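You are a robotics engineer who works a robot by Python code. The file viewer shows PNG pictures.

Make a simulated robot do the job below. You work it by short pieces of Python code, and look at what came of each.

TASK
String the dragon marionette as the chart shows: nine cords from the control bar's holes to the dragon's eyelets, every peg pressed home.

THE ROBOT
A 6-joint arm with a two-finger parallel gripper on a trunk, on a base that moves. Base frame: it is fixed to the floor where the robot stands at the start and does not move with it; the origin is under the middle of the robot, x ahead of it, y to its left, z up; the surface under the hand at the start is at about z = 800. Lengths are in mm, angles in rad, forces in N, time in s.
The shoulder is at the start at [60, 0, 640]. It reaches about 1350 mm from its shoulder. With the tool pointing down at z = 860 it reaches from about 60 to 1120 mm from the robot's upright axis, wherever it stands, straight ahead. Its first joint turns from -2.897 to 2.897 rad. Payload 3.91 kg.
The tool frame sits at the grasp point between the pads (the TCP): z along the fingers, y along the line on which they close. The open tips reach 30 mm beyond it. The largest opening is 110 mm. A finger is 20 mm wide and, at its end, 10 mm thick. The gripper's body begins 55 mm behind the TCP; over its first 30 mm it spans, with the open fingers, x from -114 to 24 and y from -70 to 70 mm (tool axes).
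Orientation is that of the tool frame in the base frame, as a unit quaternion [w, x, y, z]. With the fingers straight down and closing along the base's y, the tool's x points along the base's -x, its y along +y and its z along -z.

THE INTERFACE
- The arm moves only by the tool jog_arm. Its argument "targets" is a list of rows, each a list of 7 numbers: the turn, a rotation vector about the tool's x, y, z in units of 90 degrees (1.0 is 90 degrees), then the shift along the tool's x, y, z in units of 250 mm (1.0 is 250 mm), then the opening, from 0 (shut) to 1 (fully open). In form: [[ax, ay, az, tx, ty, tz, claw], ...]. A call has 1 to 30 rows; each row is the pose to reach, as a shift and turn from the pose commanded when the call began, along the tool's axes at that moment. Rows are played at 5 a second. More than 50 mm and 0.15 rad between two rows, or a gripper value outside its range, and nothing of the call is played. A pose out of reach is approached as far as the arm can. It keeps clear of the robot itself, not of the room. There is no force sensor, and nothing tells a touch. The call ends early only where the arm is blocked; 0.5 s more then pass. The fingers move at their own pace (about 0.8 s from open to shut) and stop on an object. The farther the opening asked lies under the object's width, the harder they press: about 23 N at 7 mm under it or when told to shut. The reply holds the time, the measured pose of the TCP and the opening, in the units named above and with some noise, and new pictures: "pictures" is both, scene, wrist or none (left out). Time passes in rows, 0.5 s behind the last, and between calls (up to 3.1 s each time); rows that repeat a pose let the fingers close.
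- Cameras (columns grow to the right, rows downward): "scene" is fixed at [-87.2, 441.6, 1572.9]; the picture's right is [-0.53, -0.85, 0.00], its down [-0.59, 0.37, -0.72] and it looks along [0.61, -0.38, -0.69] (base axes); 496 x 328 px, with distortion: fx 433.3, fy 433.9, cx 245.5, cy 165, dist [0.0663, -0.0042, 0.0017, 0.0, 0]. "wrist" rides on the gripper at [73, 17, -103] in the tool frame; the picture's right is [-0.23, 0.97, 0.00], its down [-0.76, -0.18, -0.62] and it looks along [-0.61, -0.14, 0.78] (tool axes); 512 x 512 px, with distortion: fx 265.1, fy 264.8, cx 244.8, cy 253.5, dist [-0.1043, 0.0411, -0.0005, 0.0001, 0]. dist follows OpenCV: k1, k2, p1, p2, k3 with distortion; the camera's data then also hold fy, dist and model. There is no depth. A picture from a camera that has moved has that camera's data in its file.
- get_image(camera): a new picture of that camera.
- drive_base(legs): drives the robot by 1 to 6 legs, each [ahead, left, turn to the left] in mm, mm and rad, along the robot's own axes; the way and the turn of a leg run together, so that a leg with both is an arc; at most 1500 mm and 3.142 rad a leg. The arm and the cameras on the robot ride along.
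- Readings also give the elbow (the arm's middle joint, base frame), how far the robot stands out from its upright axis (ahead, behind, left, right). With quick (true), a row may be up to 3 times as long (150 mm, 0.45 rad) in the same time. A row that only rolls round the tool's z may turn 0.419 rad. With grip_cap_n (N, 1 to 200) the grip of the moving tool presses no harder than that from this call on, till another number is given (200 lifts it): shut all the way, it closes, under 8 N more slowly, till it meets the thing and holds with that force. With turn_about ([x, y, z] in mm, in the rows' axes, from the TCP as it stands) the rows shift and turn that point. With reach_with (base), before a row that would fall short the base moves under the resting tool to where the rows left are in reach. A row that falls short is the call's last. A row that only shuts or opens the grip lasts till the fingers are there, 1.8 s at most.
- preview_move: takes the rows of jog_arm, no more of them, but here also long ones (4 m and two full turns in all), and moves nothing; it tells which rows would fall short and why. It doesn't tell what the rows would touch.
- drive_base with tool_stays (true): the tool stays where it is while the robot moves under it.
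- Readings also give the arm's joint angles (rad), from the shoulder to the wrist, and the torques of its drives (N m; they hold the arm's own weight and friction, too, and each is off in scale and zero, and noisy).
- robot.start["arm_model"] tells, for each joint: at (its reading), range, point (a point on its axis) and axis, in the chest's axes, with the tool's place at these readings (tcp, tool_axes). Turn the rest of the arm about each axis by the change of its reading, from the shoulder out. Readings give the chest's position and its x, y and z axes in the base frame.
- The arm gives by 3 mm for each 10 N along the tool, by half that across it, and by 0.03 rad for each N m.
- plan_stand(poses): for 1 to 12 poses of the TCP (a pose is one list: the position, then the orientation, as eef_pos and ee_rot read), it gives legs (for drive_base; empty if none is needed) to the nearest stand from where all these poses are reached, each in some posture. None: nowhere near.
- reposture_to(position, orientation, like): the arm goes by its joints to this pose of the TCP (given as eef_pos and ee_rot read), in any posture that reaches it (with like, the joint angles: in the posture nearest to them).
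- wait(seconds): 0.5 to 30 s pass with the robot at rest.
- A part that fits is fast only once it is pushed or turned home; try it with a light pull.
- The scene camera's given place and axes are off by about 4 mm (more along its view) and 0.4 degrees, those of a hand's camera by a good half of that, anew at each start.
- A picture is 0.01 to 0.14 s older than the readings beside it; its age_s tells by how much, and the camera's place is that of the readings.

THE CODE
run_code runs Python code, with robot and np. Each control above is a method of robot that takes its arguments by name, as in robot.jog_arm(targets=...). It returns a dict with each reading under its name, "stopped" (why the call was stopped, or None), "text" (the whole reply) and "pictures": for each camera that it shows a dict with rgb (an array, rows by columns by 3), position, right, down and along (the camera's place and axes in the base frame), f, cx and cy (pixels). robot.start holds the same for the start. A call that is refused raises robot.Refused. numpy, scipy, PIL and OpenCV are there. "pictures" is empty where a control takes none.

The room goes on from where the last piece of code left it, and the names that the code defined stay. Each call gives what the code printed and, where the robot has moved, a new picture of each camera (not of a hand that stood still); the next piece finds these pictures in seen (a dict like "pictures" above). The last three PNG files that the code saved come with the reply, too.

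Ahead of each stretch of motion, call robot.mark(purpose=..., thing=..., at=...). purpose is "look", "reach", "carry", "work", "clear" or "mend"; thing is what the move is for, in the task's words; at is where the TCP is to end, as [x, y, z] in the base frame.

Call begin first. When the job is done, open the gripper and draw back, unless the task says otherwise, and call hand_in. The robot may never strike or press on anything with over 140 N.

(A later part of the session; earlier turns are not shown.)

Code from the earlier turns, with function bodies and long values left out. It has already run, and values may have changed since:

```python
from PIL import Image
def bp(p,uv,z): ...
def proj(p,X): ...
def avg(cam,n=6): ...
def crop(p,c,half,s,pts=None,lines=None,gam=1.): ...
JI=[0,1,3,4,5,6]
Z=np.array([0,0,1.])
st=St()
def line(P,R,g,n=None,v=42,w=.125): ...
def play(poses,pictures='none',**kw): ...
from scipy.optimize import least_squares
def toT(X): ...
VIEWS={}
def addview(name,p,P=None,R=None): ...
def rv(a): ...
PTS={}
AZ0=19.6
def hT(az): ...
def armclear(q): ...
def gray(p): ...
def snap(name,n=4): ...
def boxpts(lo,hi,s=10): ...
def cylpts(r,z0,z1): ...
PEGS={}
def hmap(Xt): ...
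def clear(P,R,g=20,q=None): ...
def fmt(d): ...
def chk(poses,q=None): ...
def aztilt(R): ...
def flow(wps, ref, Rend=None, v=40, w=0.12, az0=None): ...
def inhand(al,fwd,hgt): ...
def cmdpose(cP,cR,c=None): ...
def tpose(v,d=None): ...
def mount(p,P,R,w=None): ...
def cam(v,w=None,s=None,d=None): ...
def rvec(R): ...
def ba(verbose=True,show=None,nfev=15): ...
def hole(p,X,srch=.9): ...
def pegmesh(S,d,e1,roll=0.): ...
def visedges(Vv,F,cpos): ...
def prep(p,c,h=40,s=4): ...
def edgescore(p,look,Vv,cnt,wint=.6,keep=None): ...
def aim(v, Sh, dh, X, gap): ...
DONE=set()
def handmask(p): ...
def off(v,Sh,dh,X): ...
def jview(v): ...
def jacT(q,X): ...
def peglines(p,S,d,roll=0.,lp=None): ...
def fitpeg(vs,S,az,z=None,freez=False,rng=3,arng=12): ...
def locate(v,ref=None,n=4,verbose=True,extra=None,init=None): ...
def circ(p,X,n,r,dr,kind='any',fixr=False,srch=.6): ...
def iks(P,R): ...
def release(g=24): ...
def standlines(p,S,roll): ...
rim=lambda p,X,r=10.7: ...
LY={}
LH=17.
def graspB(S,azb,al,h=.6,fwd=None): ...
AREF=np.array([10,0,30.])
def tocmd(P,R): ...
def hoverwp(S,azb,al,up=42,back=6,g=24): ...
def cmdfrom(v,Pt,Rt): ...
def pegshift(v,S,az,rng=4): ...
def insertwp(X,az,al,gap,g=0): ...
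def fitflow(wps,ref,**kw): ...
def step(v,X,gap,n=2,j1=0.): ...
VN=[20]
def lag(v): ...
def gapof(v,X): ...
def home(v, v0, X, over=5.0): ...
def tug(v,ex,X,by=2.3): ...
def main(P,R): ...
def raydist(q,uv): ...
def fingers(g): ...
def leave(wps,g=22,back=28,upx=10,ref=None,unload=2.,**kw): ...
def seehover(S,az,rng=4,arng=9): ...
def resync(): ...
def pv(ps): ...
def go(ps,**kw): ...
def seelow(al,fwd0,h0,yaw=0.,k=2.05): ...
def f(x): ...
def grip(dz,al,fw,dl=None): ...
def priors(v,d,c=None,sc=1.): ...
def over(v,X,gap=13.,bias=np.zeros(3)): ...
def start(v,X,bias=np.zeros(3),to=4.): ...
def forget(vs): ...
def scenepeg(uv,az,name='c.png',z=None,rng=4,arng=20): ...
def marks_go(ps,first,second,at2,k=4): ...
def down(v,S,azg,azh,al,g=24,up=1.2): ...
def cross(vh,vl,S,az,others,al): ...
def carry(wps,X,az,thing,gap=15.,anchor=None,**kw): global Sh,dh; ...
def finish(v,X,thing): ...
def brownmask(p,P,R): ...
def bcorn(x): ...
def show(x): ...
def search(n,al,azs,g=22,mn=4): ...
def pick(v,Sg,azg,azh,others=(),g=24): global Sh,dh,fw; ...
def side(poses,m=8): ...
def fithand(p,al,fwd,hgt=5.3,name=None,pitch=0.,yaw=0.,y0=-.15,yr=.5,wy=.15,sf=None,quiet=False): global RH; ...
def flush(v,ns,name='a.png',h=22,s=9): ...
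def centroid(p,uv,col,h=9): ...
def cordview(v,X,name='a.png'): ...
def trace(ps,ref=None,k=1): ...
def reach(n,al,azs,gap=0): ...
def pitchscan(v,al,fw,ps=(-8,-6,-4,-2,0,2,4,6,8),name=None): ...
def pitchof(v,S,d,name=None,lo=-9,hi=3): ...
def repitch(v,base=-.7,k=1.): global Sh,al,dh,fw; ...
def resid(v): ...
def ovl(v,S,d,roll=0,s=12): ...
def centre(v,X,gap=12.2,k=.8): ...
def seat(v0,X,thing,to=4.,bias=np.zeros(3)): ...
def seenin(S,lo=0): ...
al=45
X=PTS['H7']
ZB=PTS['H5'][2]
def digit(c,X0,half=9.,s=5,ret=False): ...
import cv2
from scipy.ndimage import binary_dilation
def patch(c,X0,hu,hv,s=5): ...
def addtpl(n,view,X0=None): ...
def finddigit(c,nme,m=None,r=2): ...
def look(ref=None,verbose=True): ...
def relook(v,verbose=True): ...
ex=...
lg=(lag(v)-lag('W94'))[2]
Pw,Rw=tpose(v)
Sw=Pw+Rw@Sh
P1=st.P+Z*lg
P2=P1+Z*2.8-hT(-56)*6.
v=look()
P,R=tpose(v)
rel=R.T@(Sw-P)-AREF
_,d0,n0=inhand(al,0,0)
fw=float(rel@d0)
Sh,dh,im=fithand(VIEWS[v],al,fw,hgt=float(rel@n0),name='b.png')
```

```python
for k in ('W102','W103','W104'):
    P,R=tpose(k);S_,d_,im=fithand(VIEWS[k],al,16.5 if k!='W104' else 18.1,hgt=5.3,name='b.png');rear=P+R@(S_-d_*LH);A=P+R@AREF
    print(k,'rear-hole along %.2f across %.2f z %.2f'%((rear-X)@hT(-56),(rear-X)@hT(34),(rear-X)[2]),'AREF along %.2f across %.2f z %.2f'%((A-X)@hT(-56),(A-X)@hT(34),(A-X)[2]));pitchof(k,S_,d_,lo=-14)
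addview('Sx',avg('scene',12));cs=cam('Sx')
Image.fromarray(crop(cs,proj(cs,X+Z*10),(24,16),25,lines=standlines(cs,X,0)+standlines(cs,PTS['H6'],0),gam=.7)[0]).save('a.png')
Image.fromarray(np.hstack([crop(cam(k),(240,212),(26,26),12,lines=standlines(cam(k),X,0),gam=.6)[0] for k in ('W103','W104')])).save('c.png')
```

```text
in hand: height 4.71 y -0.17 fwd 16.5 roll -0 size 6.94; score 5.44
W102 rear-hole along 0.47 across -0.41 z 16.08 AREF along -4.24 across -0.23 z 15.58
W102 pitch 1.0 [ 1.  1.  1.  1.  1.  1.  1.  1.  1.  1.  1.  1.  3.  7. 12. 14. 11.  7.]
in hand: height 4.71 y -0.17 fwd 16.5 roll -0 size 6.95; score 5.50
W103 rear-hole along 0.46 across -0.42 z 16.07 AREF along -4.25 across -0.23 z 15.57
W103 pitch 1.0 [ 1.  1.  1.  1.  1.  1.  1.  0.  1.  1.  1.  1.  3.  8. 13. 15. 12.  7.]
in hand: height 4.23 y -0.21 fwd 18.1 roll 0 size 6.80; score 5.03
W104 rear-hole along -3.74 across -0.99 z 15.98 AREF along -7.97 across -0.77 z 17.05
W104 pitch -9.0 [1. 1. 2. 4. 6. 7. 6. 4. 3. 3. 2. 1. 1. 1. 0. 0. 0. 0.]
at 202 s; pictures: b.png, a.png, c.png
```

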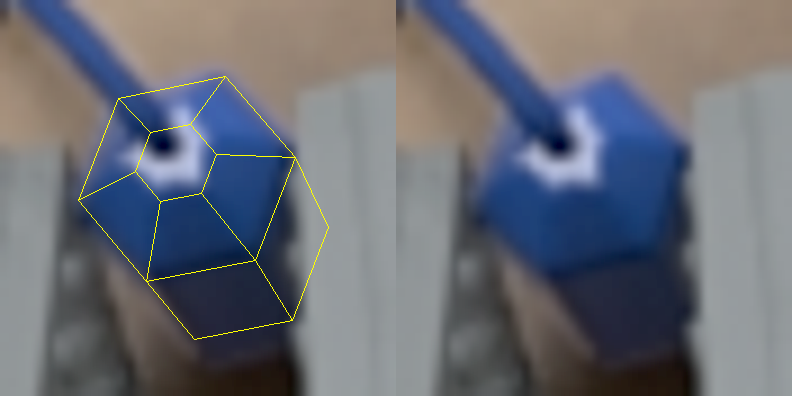

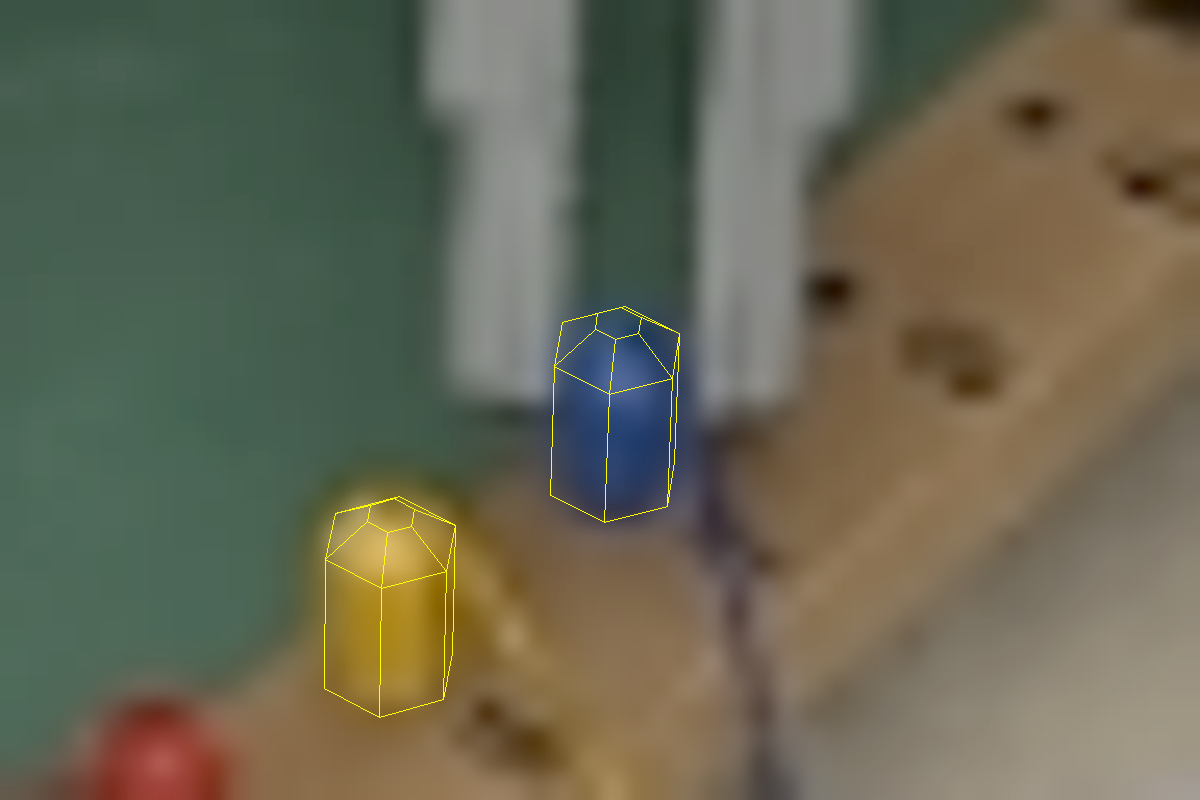

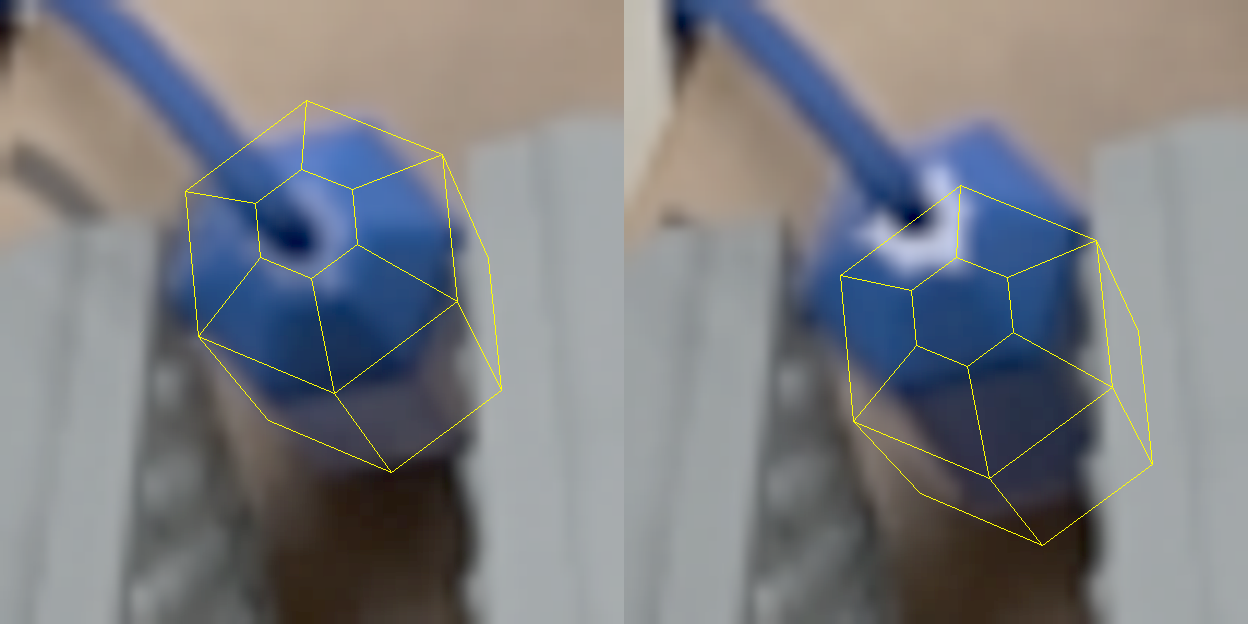

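```python
P3=P1-Z*3.5+hT(-56)*.3
r=go([(P1,st.R,0),(P3,st.R,0)]);v=look();forget([v])
def pegstate(k,fw_,h=5.3):
    P,R=tpose(k);S_,d_,im=fithand(VIEWS[k],al,fw_,hgt=h,name='b.png');rear=P+R@(S_-d_*LH);A=P+R@AREF;az=aztilt(R)[0]
    print(k,'rear-hole along %.2f across %.2f'%((rear-X)@hT(az),(rear-X)@hT(az+90)),'AREF along %.2f across %.2f z %.2f'%((A-X)@hT(az),(A-X)@hT(az+90),(A-X)[2]),'corner above bar %.2f'%((P+R@np.array([-10,0,30.]))[2]-ZB));pitchof(k,S_,d_,lo=-12,hi=5);return S_,d_
Sh,dh=pegstate(v,16.5);print('lag',(lag(v)-lag('W94'))[2],r['joint torques'])
```

```text
t 202.8 cmd [604.58 -44.91 872.83] err [-0.38  0.41  5.07] rot err deg [ 0.79  0.47 -0.18] open 12.8
W105 E7 E9 E8 D5 D6 rms 0.06 true-cmd [-0.97  0.24  3.  ] [ 0.74  0.39 -0.12]
in hand: height 4.84 y 0.00 fwd 16.5 roll -2 size 6.85; score 5.52
W105 rear-hole along 0.10 across -0.61 AREF along -4.74 across -0.61 z 15.77 corner above bar 1.41
W105 pitch -1.5 [ 1.  1.  1.  1.  1.  1.  1.  2.  4.  7. 10. 10.  8.  6.  4.  2.  2.  1.]
lag 3.6343664399004183 [1.87, -27.41, -0.97, -15.71, -1.14, -1.33, -0.23]
at 203 s; pictures: scene, wrist, b.png
```

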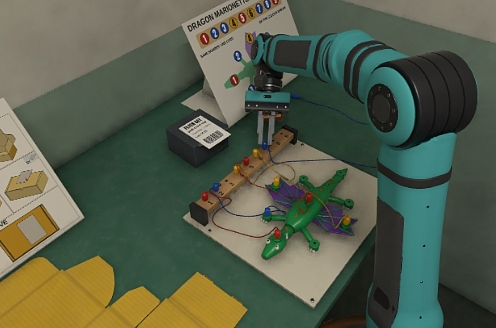

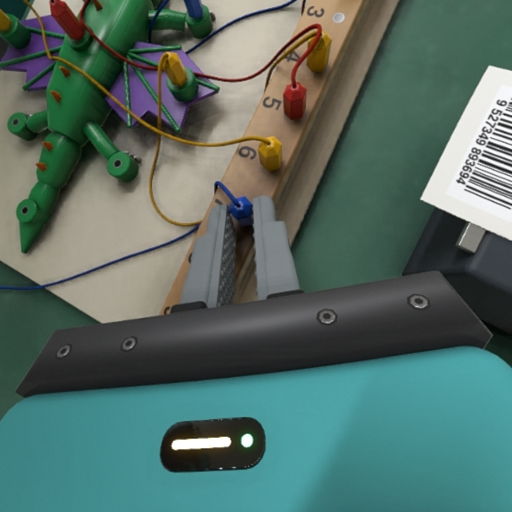

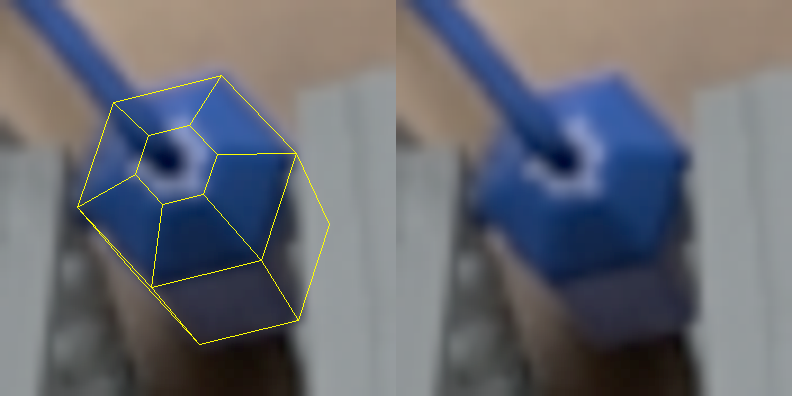

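```python
P1=st.P+Z*3.2;P2=P1+Z*2.8-hT(-56)*5.5
r=go([(P1,st.R,19/110),(P1,st.R,19/110),(P2,st.R,19/110)])
v=look();forget([v]);P,R=tpose(v);A=P+R@AREF;print('AREF along %.2f across %.2f z %.2f'%((A-X)@hT(-56),(A-X)@hT(34),(A-X)[2]))
Image.fromarray(np.hstack([crop(cam(v),(240,215),(32,32),12,lines=l,gam=.6)[0] for l in (standlines(cam(v),X,0),None)])).save('c.png')
addview('Sx',avg('scene',12));cs=cam('Sx')
Image.fromarray(crop(cs,proj(cs,X+Z*10),(24,16),25,lines=standlines(cs,X,0)+standlines(cs,PTS['H6'],0),gam=.7)[0]).save('a.png')
```

```text
t 203.8 cmd [600.16 -41.65 878.83] err [ 2.04 -1.05 -0.93] rot err deg [-0.27 -0.1  -0.09] open 18.6
W106 E7 E9 E8 D5 D6 rms 0.04 true-cmd [ 0.63 -1.11 -1.1 ] [-0.3  -0.08 -0.15]
AREF along -7.90 across -0.86 z 17.18
at 204 s; pictures: scene, wrist, c.png, a.png
```

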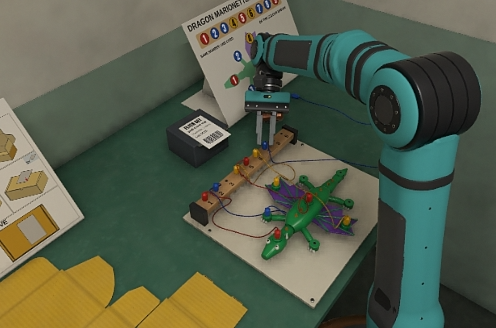

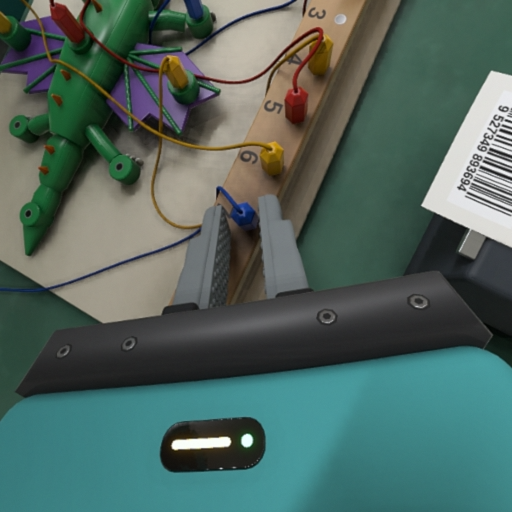

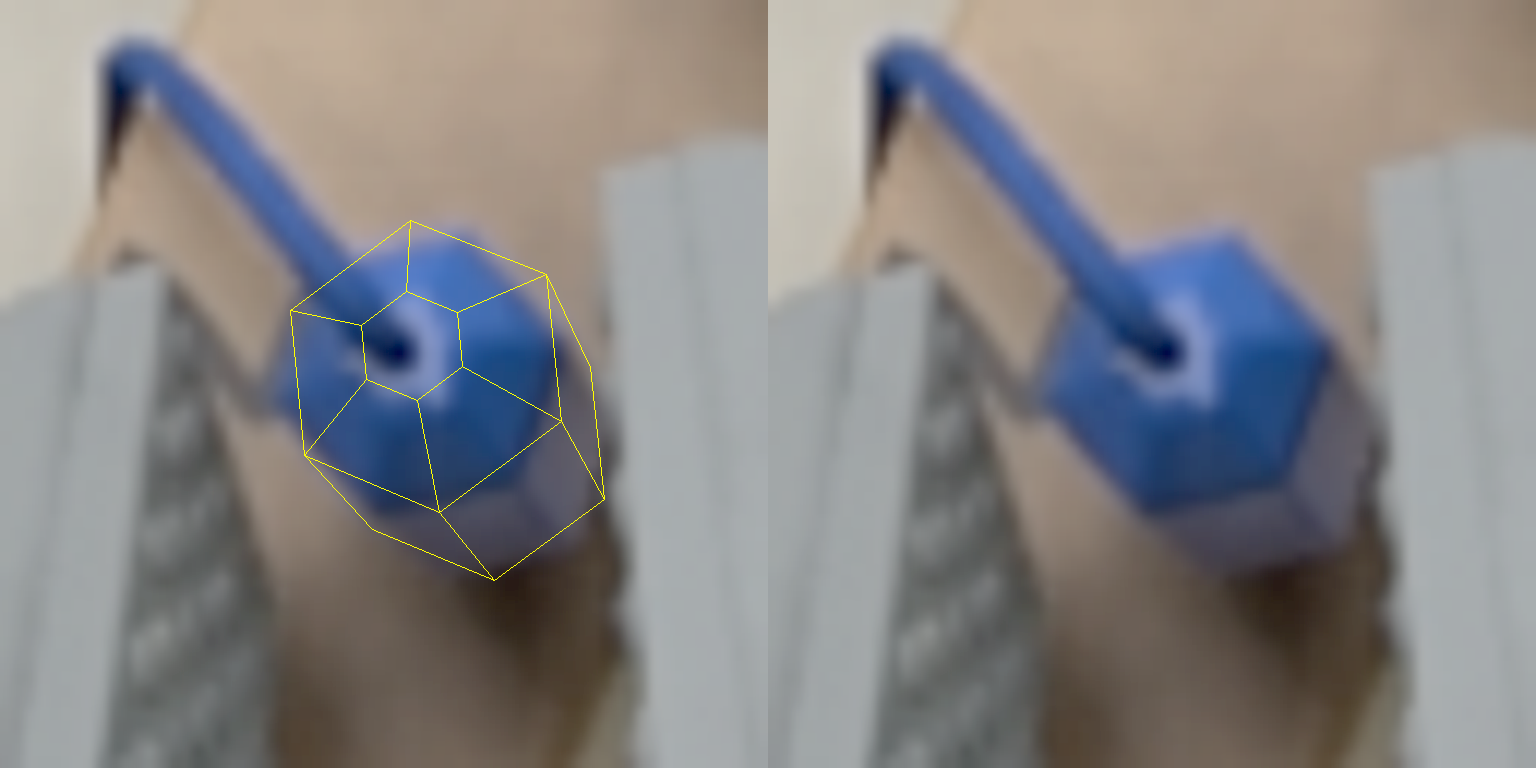

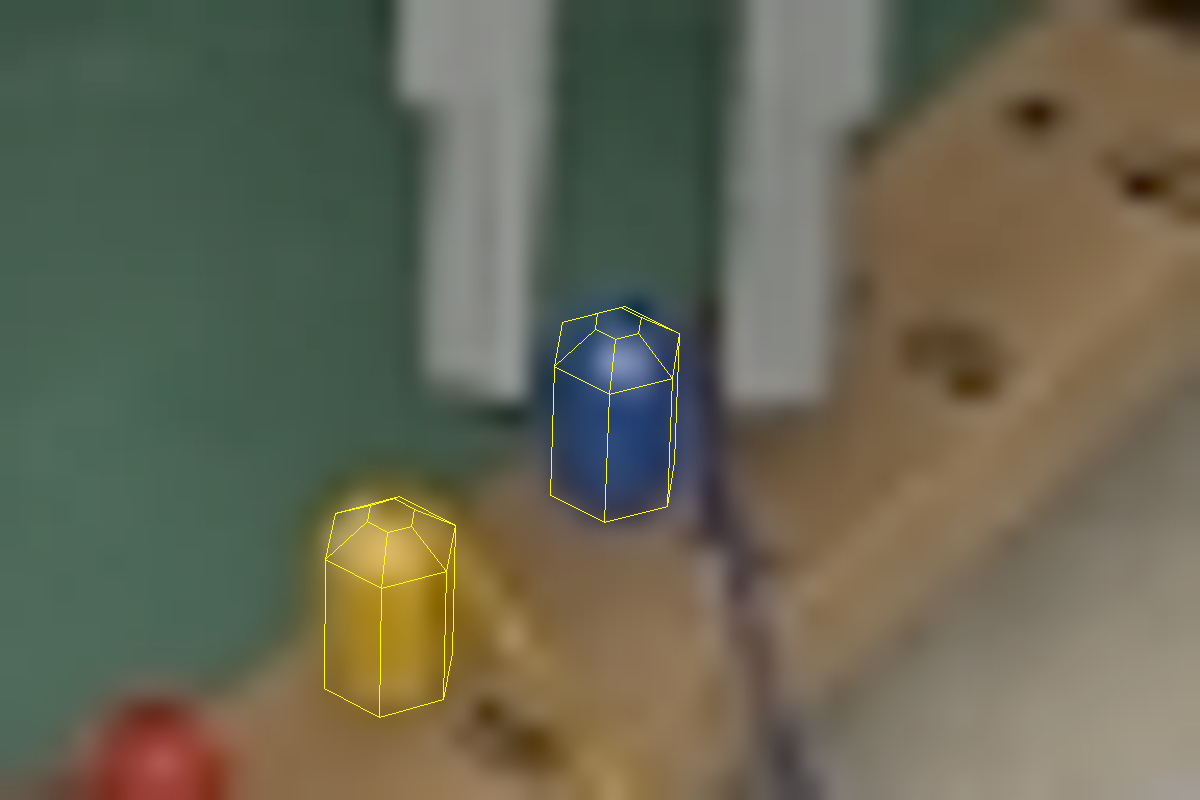

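```python
r=go([(st.P+hT(34)*.6,st.R,0.)]);v0=look();forget([v0]);P,R=tpose(v0);rel=R.T@(X-P)-AREF;_,d0,n0=inhand(al,0,0);fw=float(rel@d0);print('fwd %.1f h %.1f'%(fw,rel@n0))
Sh,dh=pegstate(v0,fw,float(rel@n0));off(v0,Sh,dh,X)
robot.mark(purpose='work',thing='blue peg of cord 7, pressed home in bar hole 7',at=(st.P-Z*2).tolist())
r=play(line(st.P-Z*6.5,st.R,0,n=3));v=look();forget([v]);pegstate(v,fw,float(rel@n0));off(v,Sh,dh,X);ex=(lag(v)-lag(v0))[2];print('lag',ex,r['joint torques'])
```

```text
t 204.3 cmd [600.51 -41.16 878.83] err [ 1.99 -1.04 -0.93] rot err deg [-0.2  -0.08 -0.27] open 12.7
W107 E7 E9 E8 D5 D6 rms 0.04 true-cmd [ 0.53 -1.23 -0.97] [-0.28 -0.05 -0.15]
fwd 17.3 h 7.9
in hand: height 8.32 y -0.04 fwd 17.3 roll -2 size 6.84; score 5.47
W107 rear-hole along 0.40 across -0.48 AREF along -7.92 across -0.44 z 17.33 corner above bar 3.20
W107 pitch 0.5 [ 0.  1.  1.  1.  1.  0.  0.  0.  1.  2.  4.  9. 13. 12.  8.  4.  2.  1.]
tip-hole: along hand 0.47, across -0.54; shoulder gap 0.00; lean 0.19 deg
t 205.2 cmd [600.51 -41.16 872.33] err [ 2.19 -0.84  6.47] rot err deg [ 0.16  0.19 -0.24] open 12.7
W108 E7 E9 D3 D5 D6 rms 0.03 true-cmd [ 0.69 -0.94  5.08] [ 0.01  0.2  -0.16]
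in hand: height 8.29 y 0.12 fwd 17.3 roll -1 size 6.82; score 5.42
W108 rear-hole along 0.23 across 0.04 AREF along -8.06 across -0.08 z 17.06 corner above bar 2.84
W108 pitch -0.2 [ 1.  1.  1.  2.  1.  1.  1.  1.  1.  4.  8. 12. 13.  9.  4.  2.  1.  1.]
tip-hole: along hand 0.15, across -0.15; shoulder gap -0.32; lean 0.24 deg
lag 6.1754307674619895 [0.02, -24.13, -1.18, -12.71, -0.67, -1.89, -0.28]
at 205 s; pictures: scene, wrist, b.png
```

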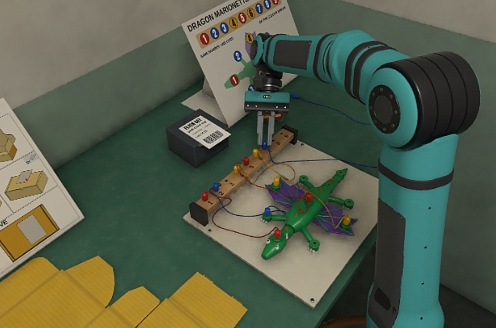

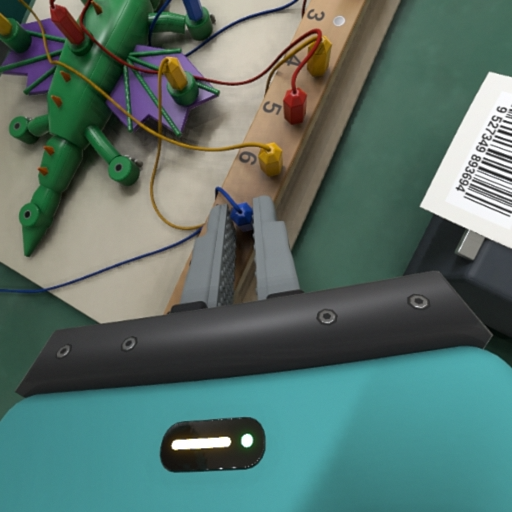

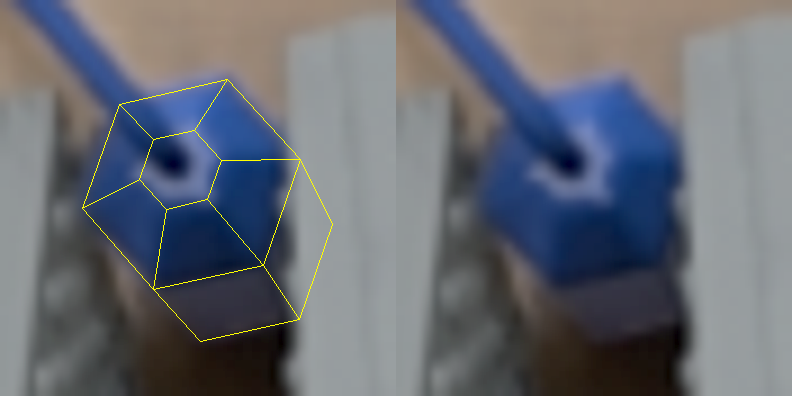

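```python
v=tug(v,ex,X,2.7);forget([v]);off(v,Sh,dh,X);print('lag',(lag(v)-lag(v0))[2]);pegstate(v,fw,8.3)
```

```text
t 206.1 cmd [600.51 -41.16 881.2 ] err [ 0.29  0.26 -0.1 ] rot err deg [-0.21 -0.39 -0.03] open 12.7
W109 E7 E9 D3 D5 D6 rms 0.02 true-cmd [ 0.3  -0.59 -1.92] [-0.31 -0.41 -0.05]
pull: hand rose 1.64 of 2.7 [-2.52, -36.47, -1.44, -20.22, 1.17, 2.77, -0.19]
tip-hole: along hand 0.12, across -0.07; shoulder gap 1.32; lean 0.45 deg
lag -1.056667400090305
in hand: height 8.27 y 0.07 fwd 17.3 roll -1 size 6.83; score 5.52
W109 rear-hole along -0.13 across 0.01 AREF along -8.41 across -0.06 z 18.61 corner above bar 4.55
W109 pitch -0.5 [ 0.  1.  1.  1.  1.  1.  0.  1.  2.  5.  8. 12. 11.  7.  3.  2.  1.  1.]
at 206 s; pictures: scene, wrist, b.png
```

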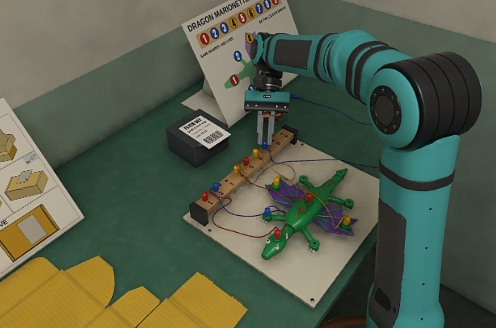

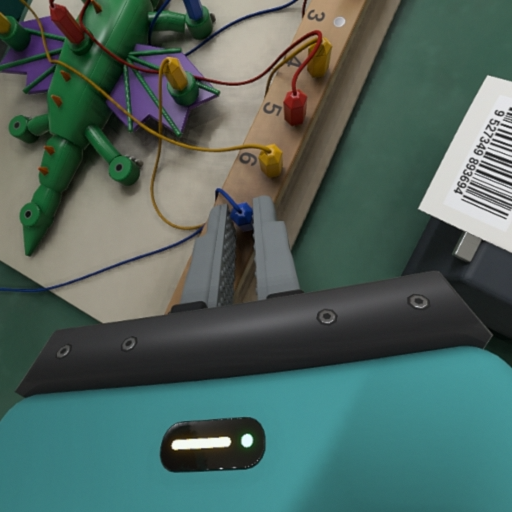

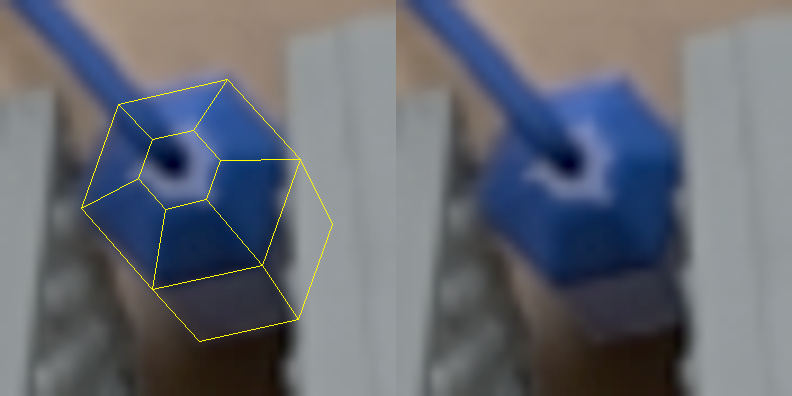

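```python
robot.mark(purpose='work',thing='blue peg of cord 7: the pull freed it, lift it clear of bar hole 7',at=(st.P+Z*16).tolist())
r=go(line(st.P+Z*16,st.R,0,n=3));v=look();Sh,dh=pegstate(v,fw,8.3);off(v,Sh,dh,X)
addview('Sx',avg('scene',12));cs=cam('Sx')
Image.fromarray(crop(cs,proj(cs,X+Z*15),(24,16),25,pts=[proj(cs,X)],gam=.7)[0]).save('a.png')
```

```text
t 207.1 cmd [600.51 -41.16 897.2 ] err [-0.51  1.16  2.  ] rot err deg [ 0.26 -0.12 -0.08] open 12.7
W110 E7 E8 D3 D5 D6 rms 0.05 true-cmd [-0.89  0.25 -0.13] [ 0.17 -0.07 -0.05]
in hand: height 8.27 y 0.16 fwd 17.3 roll -3 size 6.82; score 6.26
W110 rear-hole along -1.72 across 0.10 AREF along -9.98 across -0.06 z 36.67 corner above bar 22.48
W110 pitch -9.2 [ 9. 14. 16. 17. 15. 11.  8.  6.  4.  2.  2.  2.  4.  6.  6.  3.  2.  1.]
tip-hole: along hand -1.77, across 0.21; shoulder gap 19.30; lean 0.27 deg
at 207 s; pictures: scene, wrist, b.png, a.png
```

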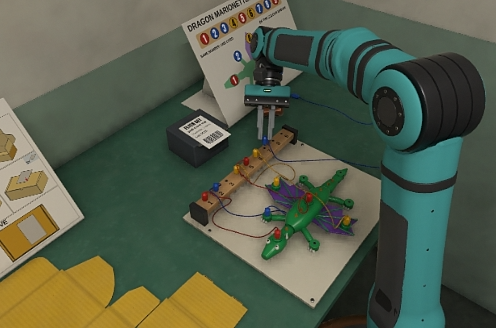

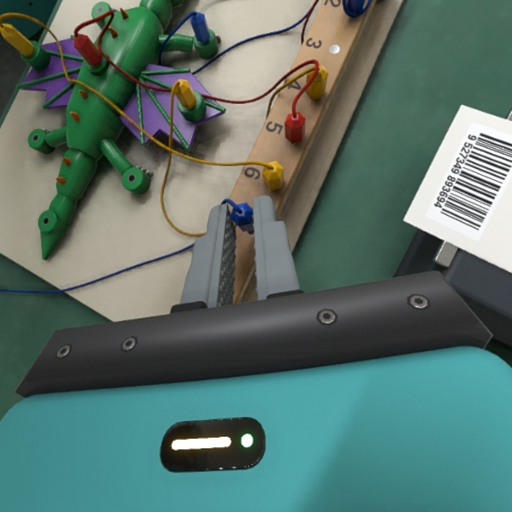

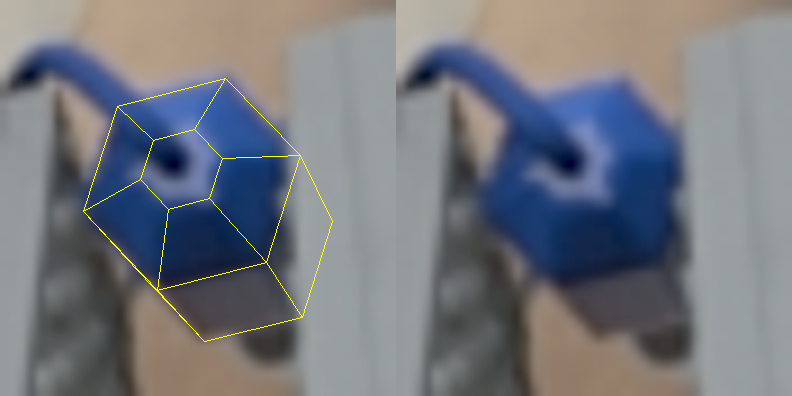

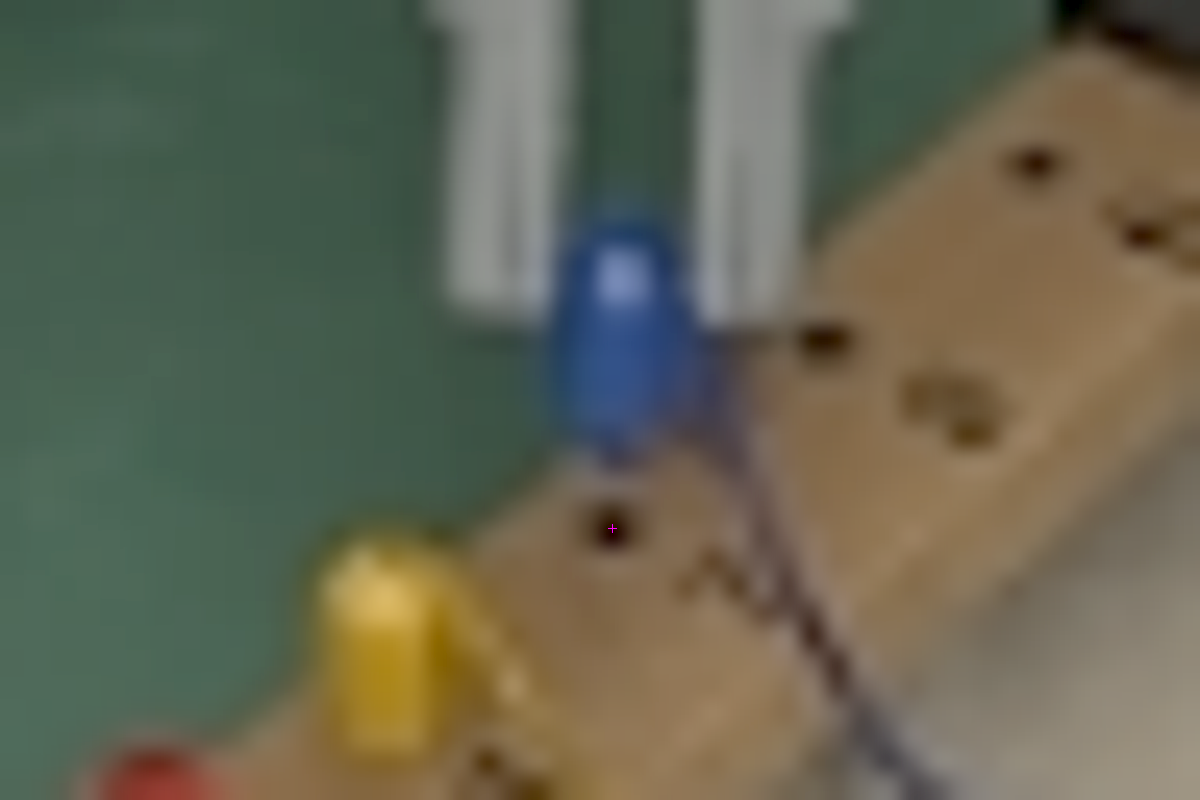

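```python
def inh(v,**kw):
    _,d0,n0=inhand(al,0,0);return fithand(VIEWS[v],al,(Sh-AREF)@d0,hgt=(Sh-AREF)@n0,**kw)
def home(v,v0,X,over=5.0):
    ex=(lag(v)-lag(v0))[2]; dz=gapof(v,X)-ex+over
    r=play(line(st.P-Z*dz,st.R,0,n=3));v2=look();off(v2,Sh,dh,X);ex=(lag(v2)-lag(v0))[2];print('pressed: extra lag %.2f'%ex,r['joint torques']);inh(v2)
    return v2,ex
def seat(v0,X,thing,to=4.,bias=np.zeros(3),over=6.3):
    robot.mark(purpose='work',thing=thing,at=(st.P-Z*gapof(v0,X)).tolist())
    v=start(v0,X,bias,to);ex=(lag(v)-lag(v0))[2]
    S1=inh(v0,quiet=True)[0];S2,_,im=inh(v,name='b.png')
    if ex>3.6 or gapof(v,X)>7.6 or np.linalg.norm(S2-S1)>1.3: print('NOT IN?');return v,False
    v,ex=home(v,v0,X,over=over)
    if not(ex>3.3 and gapof(v,X)<3.): print('NOT HOME?');return v,False
    g0=gapof(v,X);v=tug(v,ex,X,2.8);print('lag in pull %.2f'%(lag(v)-lag(v0))[2])
    return v,gapof(v,X)-g0<.45
v,ok=finish(v,X,'blue peg of cord 7 into bar hole 7, second press')
```

```text
step [ 1.3  -1.22 -7.1 ] dq [  1.42   6.22   5.58  -2.15 -10.78  -5.21]
t 207.9 cmd [601.55 -42.14 890.1 ] err [0.85 0.44 3.7 ] rot err deg [ 0.18 -0.02  0.01] open 12.7
W111 E7 E9 E8 D3 D5 D6 rms 0.06 true-cmd [-0.39  0.52  0.68] [ 0.16  0.   -0.05]
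tip-hole: along hand -0.16, across 0.53; shoulder gap 13.03; lean 0.26 deg
step [-0.18 -0.53 -9.03] dq [  0.82   5.01  10.92  -2.06 -14.89  -5.96]
t 208.9 cmd [601.36 -42.67 881.07] err [1.24 0.37 2.83] rot err deg [ 0.46  0.15 -0.08] open 12.7
W112 E7 E8 D3 D5 D6 rms 0.05 true-cmd [-0.35  0.49  1.69] [ 0.34  0.11 -0.08]
tip-hole: along hand -0.09, across 0.08; shoulder gap 5.08; lean 0.45 deg
extra lag 1.08 [-1.48, -29.27, -0.98, -15.99, -0.14, 0.21, -0.26]
in hand: height 8.28 y 0.11 fwd 17.3 roll -2 size 6.80; score 5.88
t 209.8 cmd [601.36 -42.67 870.77] err [-0.66  0.57  7.03] rot err deg [ 0.72  0.6  -0.13] open 12.7
W113 E7 E9 D3 D5 D6 rms 0.04 true-cmd [0.05 0.42 6.33] [ 0.56  0.55 -0.01]
tip-hole: along hand -0.10, across 0.19; shoulder gap -0.41; lean 0.86 deg
pressed: extra lag 5.89 [1.47, -21.37, -0.92, -12.17, -1.62, -3.06, -0.29]
in hand: height 8.24 y 0.15 fwd 17.3 roll -2 size 6.84; score 5.48
t 210.4 cmd [601.36 -42.67 879.46] err [-0.76  0.77 -1.66] rot err deg [ 0.44  0.43 -0.04] open 12.7
W114 E7 E9 E8 D3 D5 D6 rms 0.03 true-cmd [-0.05  0.59 -2.16] [ 0.27  0.32 -0.02]
pull: hand rose 0.07 of 2.8 [-0.24, -32.41, -1.27, -20.46, 0.35, 0.37, -0.22]
lag in pull -2.73
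seated
at 210 s; pictures: scene, wrist, b.png
```

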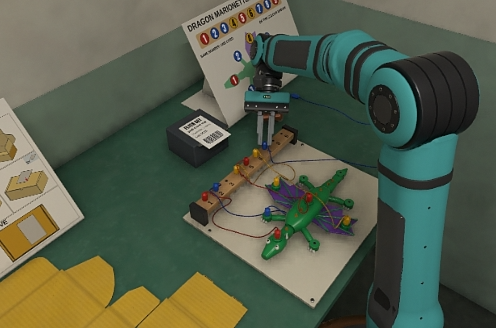

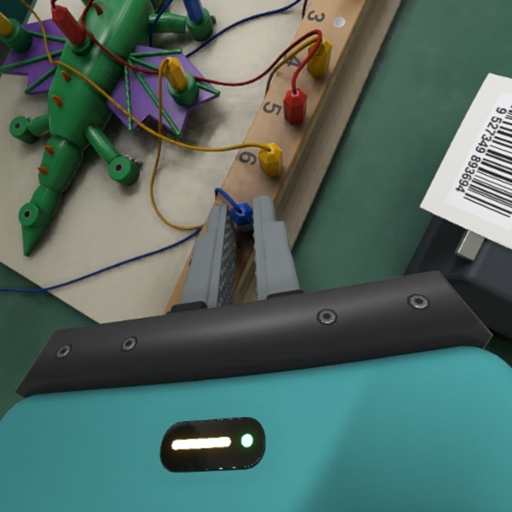

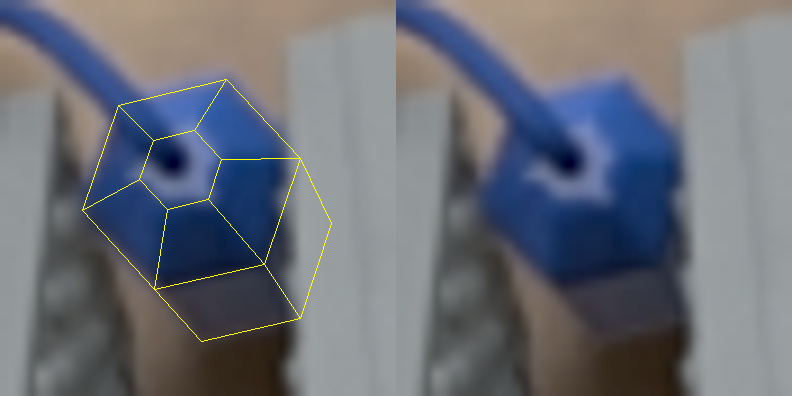

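```python
DONE.add('H7'); PEGS['h7']=(542,-224.4,868,7)
def depthpt(c,uv):
    for z in(850,848,835,821,807):
        Xw=bp(c,uv,z);u_,v_,_=toT(Xw)
        if z==848 and 520<u_<556 and -322<v_<20: return Xw
        if z==835 and ((325<u_<390 and -290<v_<30) or (240<u_<475 and -200<v_<-105)): return Xw
        if z==807 and 219<u_<574 and -345<v_<40: return Xw
    return None
def relmove(k1,k2,Xp):
    c=cam(k1);a=cv2.cvtColor(np.uint8(VIEWS[k1]['rgb']),cv2.COLOR_RGB2GRAY);b=cv2.cvtColor(np.uint8(VIEWS[k2]['rgb']),cv2.COLOR_RGB2GRAY)
    m=~binary_dilation(handmask(VIEWS[k1])>0,iterations=10)
    p=cv2.goodFeaturesToTrack(a,300,.02,6,mask=np.uint8(m)*255);q,s,e=cv2.calcOpticalFlowPyrLK(a,b,p,None,winSize=(13,13),maxLevel=1,criteria=(3,50,.001))
    L=[(depthpt(c,x[0].astype(float)),x[0],y[0]) for x,y,s_ in zip(p,q,s) if s_];L=[l for l in L if l[0] is not None]
    Xs_=np.array([l[0] for l in L]);uv=np.array([l[2] for l in L]);uv0=np.array([l[1] for l in L]);e0=proj(c,Xs_)-uv0
    f=lambda x:(proj(c,(Xs_-Xp-x[:3])@rv(x[3:])+Xp)-e0-uv).ravel()
    r=least_squares(f,np.zeros(6),loss='cauchy',f_scale=.07,x_scale=[1,1,1,.005,.005,.005]);return r.x[:3],len(L),np.median(np.abs(r.fun))
prev=None
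for i in range(7,VN[0]):
    k='W%d'%i;k0='W%d'%(i-1)
    if VIEWS[k]['g']>14 or VIEWS[k0]['g']>14: continue
    dz=(VIEWS[k]['cP']-VIEWS[k0]['cP']);P,R=tpose(k);A=P+R@AREF
    if 3<dz[2]<13 and np.hypot(*dz[:2])<.5:
        n=min([n for n in PTS if n[0] in 'EH'],key=lambda n:np.linalg.norm(PTS[n]-A));d,N,md=relmove(k0,k,PTS[n])
        print(n,k0,k,'cmd up %.1f'%dz[2],'rise %.2f'%d[2],'side',d[:2],N,'%.2f'%md)
```

```text
E4 W12 W13 cmd up 9.5 rise 0.02 side [-0.01  0.09] 125 0.12
H4 W21 W22 cmd up 6.5 rise 0.05 side [-0.   -0.05] 82 0.08
E1 W29 W30 cmd up 7.7 rise -0.02 side [ 0.05 -0.09] 124 0.14
H1 W37 W38 cmd up 8.0 rise -0.05 side [-0.12  0.08] 84 0.08
H5 W45 W46 cmd up 9.0 rise 0.05 side [-0.05  0.04] 105 0.09
E5 W54 W55 cmd up 8.8 rise -0.05 side [ 0.07 -0.14] 154 0.13
H2 W63 W64 cmd up 7.2 rise 0.06 side [-0.03 -0.08] 111 0.24
E2 W72 W73 cmd up 8.4 rise -0.69 side [-0.06  0.04] 151 0.18
H6 W81 W82 cmd up 6.8 rise 0.03 side [-0.01  0.02] 139 0.08
E6 W89 W90 cmd up 6.0 rise -0.04 side [0.01 0.01] 138 0.12
H7 W96 W97 cmd up 6.9 rise 0.74 side [ 0.03 -0.04] 151 0.14
H7 W100 W101 cmd up 8.9 rise 0.47 side [ 0.05 -0.09] 156 0.17
H7 W108 W109 cmd up 8.9 rise 1.44 side [-0.09  0.15] 161 0.14
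H7 W113 W114 cmd up 8.7 rise 0.01 side [0.04 0.05] 163 0.08
at 210 s; pictures: none, as the robot has not moved
```

```python
def seat(v0,X,thing,to=4.,bias=np.zeros(3),over=6.3):
    robot.mark(purpose='work',thing=thing,at=(st.P-Z*gapof(v0,X)).tolist())
    v=start(v0,X,bias,to);ex=(lag(v)-lag(v0))[2]
    S1=inh(v0,quiet=True)[0];S2,_,im=inh(v,name='b.png')
    if ex>3.6 or gapof(v,X)>7.6 or np.linalg.norm(S2-S1)>1.3: print('NOT IN?');return v,False
    v,ex=home(v,v0,X,over=over)
    if not(ex>3.3 and gapof(v,X)<3.): print('NOT HOME?');return v,False
    vp=v;v=tug(v,ex,X,3.);rise=relmove(vp,v,X)[0][2];print('lag in pull %.2f; dense rise %.2f'%((lag(v)-lag(v0))[2],rise))
    if rise>.25: print('PULL FREED IT')
    return v,rise<=.25
Sg,azg=LY['b1n'];azg=azg-360
for al_ in (53,55):
  for a in (-179,-172,-165):
    P,R=graspB(Sg,a+AZ0,al_);m=main(P,R)
    if m is None: print(a,iks(P,R));continue
    q=np.zeros(7);q[JI]=m[0];print(al_,a,m,'ua %.0f'%armclear(q),fmt(clear(P,R,24,q)))
for a in (50,53): search('E7',a,range(-180,180,5))
reach('E7',53,[-75,-80,-85,-90,-95])
c=cam(v);print([toT(bp(c,np.array(p,float),802)) for p in[(0,291),(50,291),(100,277)]])
```

```text
53 -179 (array([ 0.38,  0.05,  2.14, -0.58,  1.7 ,  2.55]), 0.31) ua 127 body 30 box 83 brown 108 cam 14 flange 58 stalk 36 fing 1 arm 88
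53 -172 (array([ 0.35,  0.02,  2.17, -0.63,  1.65,  2.5 ]), 0.35) ua 131 body 8 box 83 brown 108 cam 14 flange 57 stalk 36 fing 1 arm 80
53 -165 (array([ 0.32, -0.01,  2.2 , -0.69,  1.61,  2.44]), 0.36) ua 134 body 8 box 82 brown 108 cam 14 flange 52 stalk 36 fing 1 arm 80
55 -179 (array([ 0.38,  0.06,  2.14, -0.59,  1.72,  2.56]), 0.29) ua 126 body 27 box 81 brown 107 cam 8 flange 53 stalk 30 fing 1 arm 82
55 -172 (array([ 0.34,  0.03,  2.17, -0.65,  1.68,  2.5 ]), 0.33) ua 129 body 5 box 81 brown 107 cam 8 flange 52 stalk 30 fing 1 arm 73
55 -165 (array([ 0.31,  0.  ,  2.21, -0.71,  1.63,  2.45]), 0.36) ua 133 body 5 box 74 brown 107 cam 8 flange 48 stalk 30 fing 1 arm 73
E7 50 -95(4) -90(10) -85(10) -80(8)
E7 53 -150(10) -145(9) -140(5) -100(5) -95(9) -90(17) -85(17) -80(14) -75(10) -70(10) -65(10) -60(10)
E7 53 -75 (array([ 0.36, -0.04,  2.1 ,  0.35,  1.63,  0.53]), 0.38) ua 139 body 72 box 67 brown 10 cam 157 flange 109 stalk 179 fing 2 arm 156
E7 53 -80 (array([ 0.38, -0.06,  2.12,  0.38,  1.61,  0.58]), 0.4) ua 141 body 72 box 67 brown 15 cam 157 flange 109 stalk 179 fing 2 arm 156
E7 53 -85 (array([ 0.4 , -0.07,  2.13,  0.42,  1.59,  0.64]), 0.42) ua 143 body 69 box 67 brown 17 cam 157 flange 109 stalk 179 fing 2 arm 156
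E7 53 -90 (array([ 0.42, -0.08,  2.15,  0.45,  1.56,  0.69]), 0.42) ua 144 body 50 box 67 brown 17 cam 157 flange 109 stalk 179 fing 2 arm 156
E7 53 -95 (array([ 0.43, -0.1 ,  2.16,  0.48,  1.53,  0.75]), 0.4) ua 146 body 50 box 67 brown 9 cam 157 flange 107 stalk 179 fing 2 arm 154
[array([ 336.74, -370.66,  802.  ]), array([ 389.91, -345.17,  802.  ]), array([ 432.52, -311.21,  802.  ])]
at 210 s; pictures: none, as the robot has not moved
```

```python
al=53;azh=-174+AZ0
hw=hoverwp(Sg,azh,al,g=26)
ps=leave([(515,-295,925,-72,-28,24),(390,-375,930,-130,18,26),hw],back=30,upx=8);print(chk(ps[2:]),fmt(side(ps[2:])))
r=marks_go(ps,'the blue peg in bar hole 7','second peg of blue cord 7',graspB(Sg,azh,al)[0])
v,Sg,azg=seehover(Sg,AZ0-174,rng=6,arng=14)
```

```text
n 25 q [ 0.35  0.    2.11 -0.62  1.74  2.47] margin 0.09 upperarm 101 maxdq 0.13 | body 48 box 100 brown 37 cam 55 flange 99 stalk 76 fing 8 arm 120 body 48 box 93 brown 37 cam 55 flange 97 stalk 76
t 216.4 cmd [ 417.95 -256.44  867.16] err [-0.15 -2.26  1.24] rot err deg [ 0.22 -0.19  0.15] open 26.1
W115 peg [ 270.72 -385.4   805.91] az -178.3 shift [0.29 0.2  0.  ]
at 216 s; pictures: scene, wrist, b.png
```

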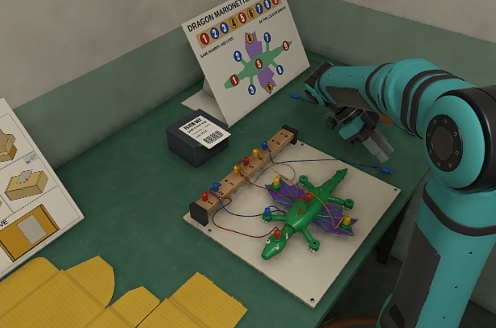

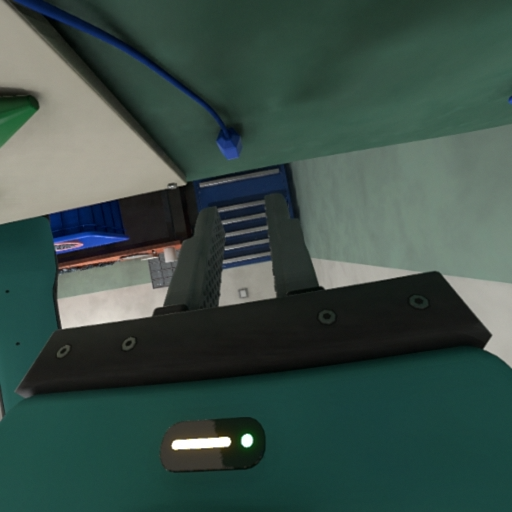

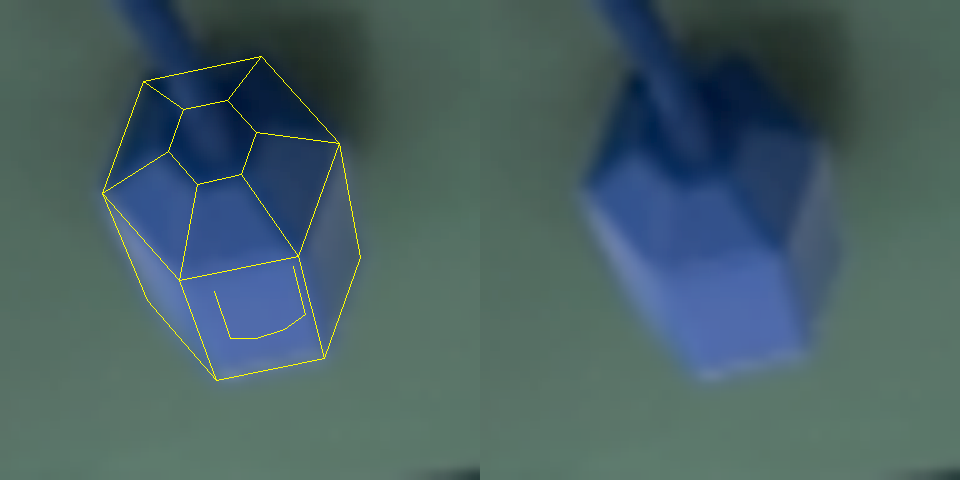

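```python
azh=azg
ok=pick(v,Sg,azg,azh);print(ok,st.last['opening'],Sh,dh,fw)
if ok: pitchof('W%d'%(VN[0]-1),Sh,dh,name='a.png')
```

```text
n 4 q [ 0.38  0.05  2.14 -0.58  1.7   2.55] margin 0.28 upperarm 128 maxdq 0.03 | body 28 box 83 brown 108 cam 14 flange 58 stalk 35 fing 1 arm 88
t 217.8 cmd [ 413.93 -259.22  826.88] err [ 1.47  0.42 -0.78] rot err deg [ 0.19  0.08 -0.02] open 25.0
in hand: height 4.99 y 0.99 fwd 14.4 roll 0 size 6.83; score 5.88
hand higher than planned by -1.16; fwd est 12.1; mid y 0.99
t 218.5 cmd [ 415.03 -258.79  826.88] err [ 1.37 -1.11 -1.48] rot err deg [ 0.18  0.13 -0.  ] open 12.4
in hand: height 5.68 y 0.17 fwd 14.4 roll 4 size 6.74; score 5.34
True 12.4 [-3.23  0.17 38.11] [-0.6  0.   0.8] 14.436300463040968
W117 pitch -2.5 [ 1.  0.  1.  5. 18. 38. 54. 52. 24. 13. 25. 18. 11.]
at 219 s; pictures: scene, wrist, c.png, b.png, a.png
```

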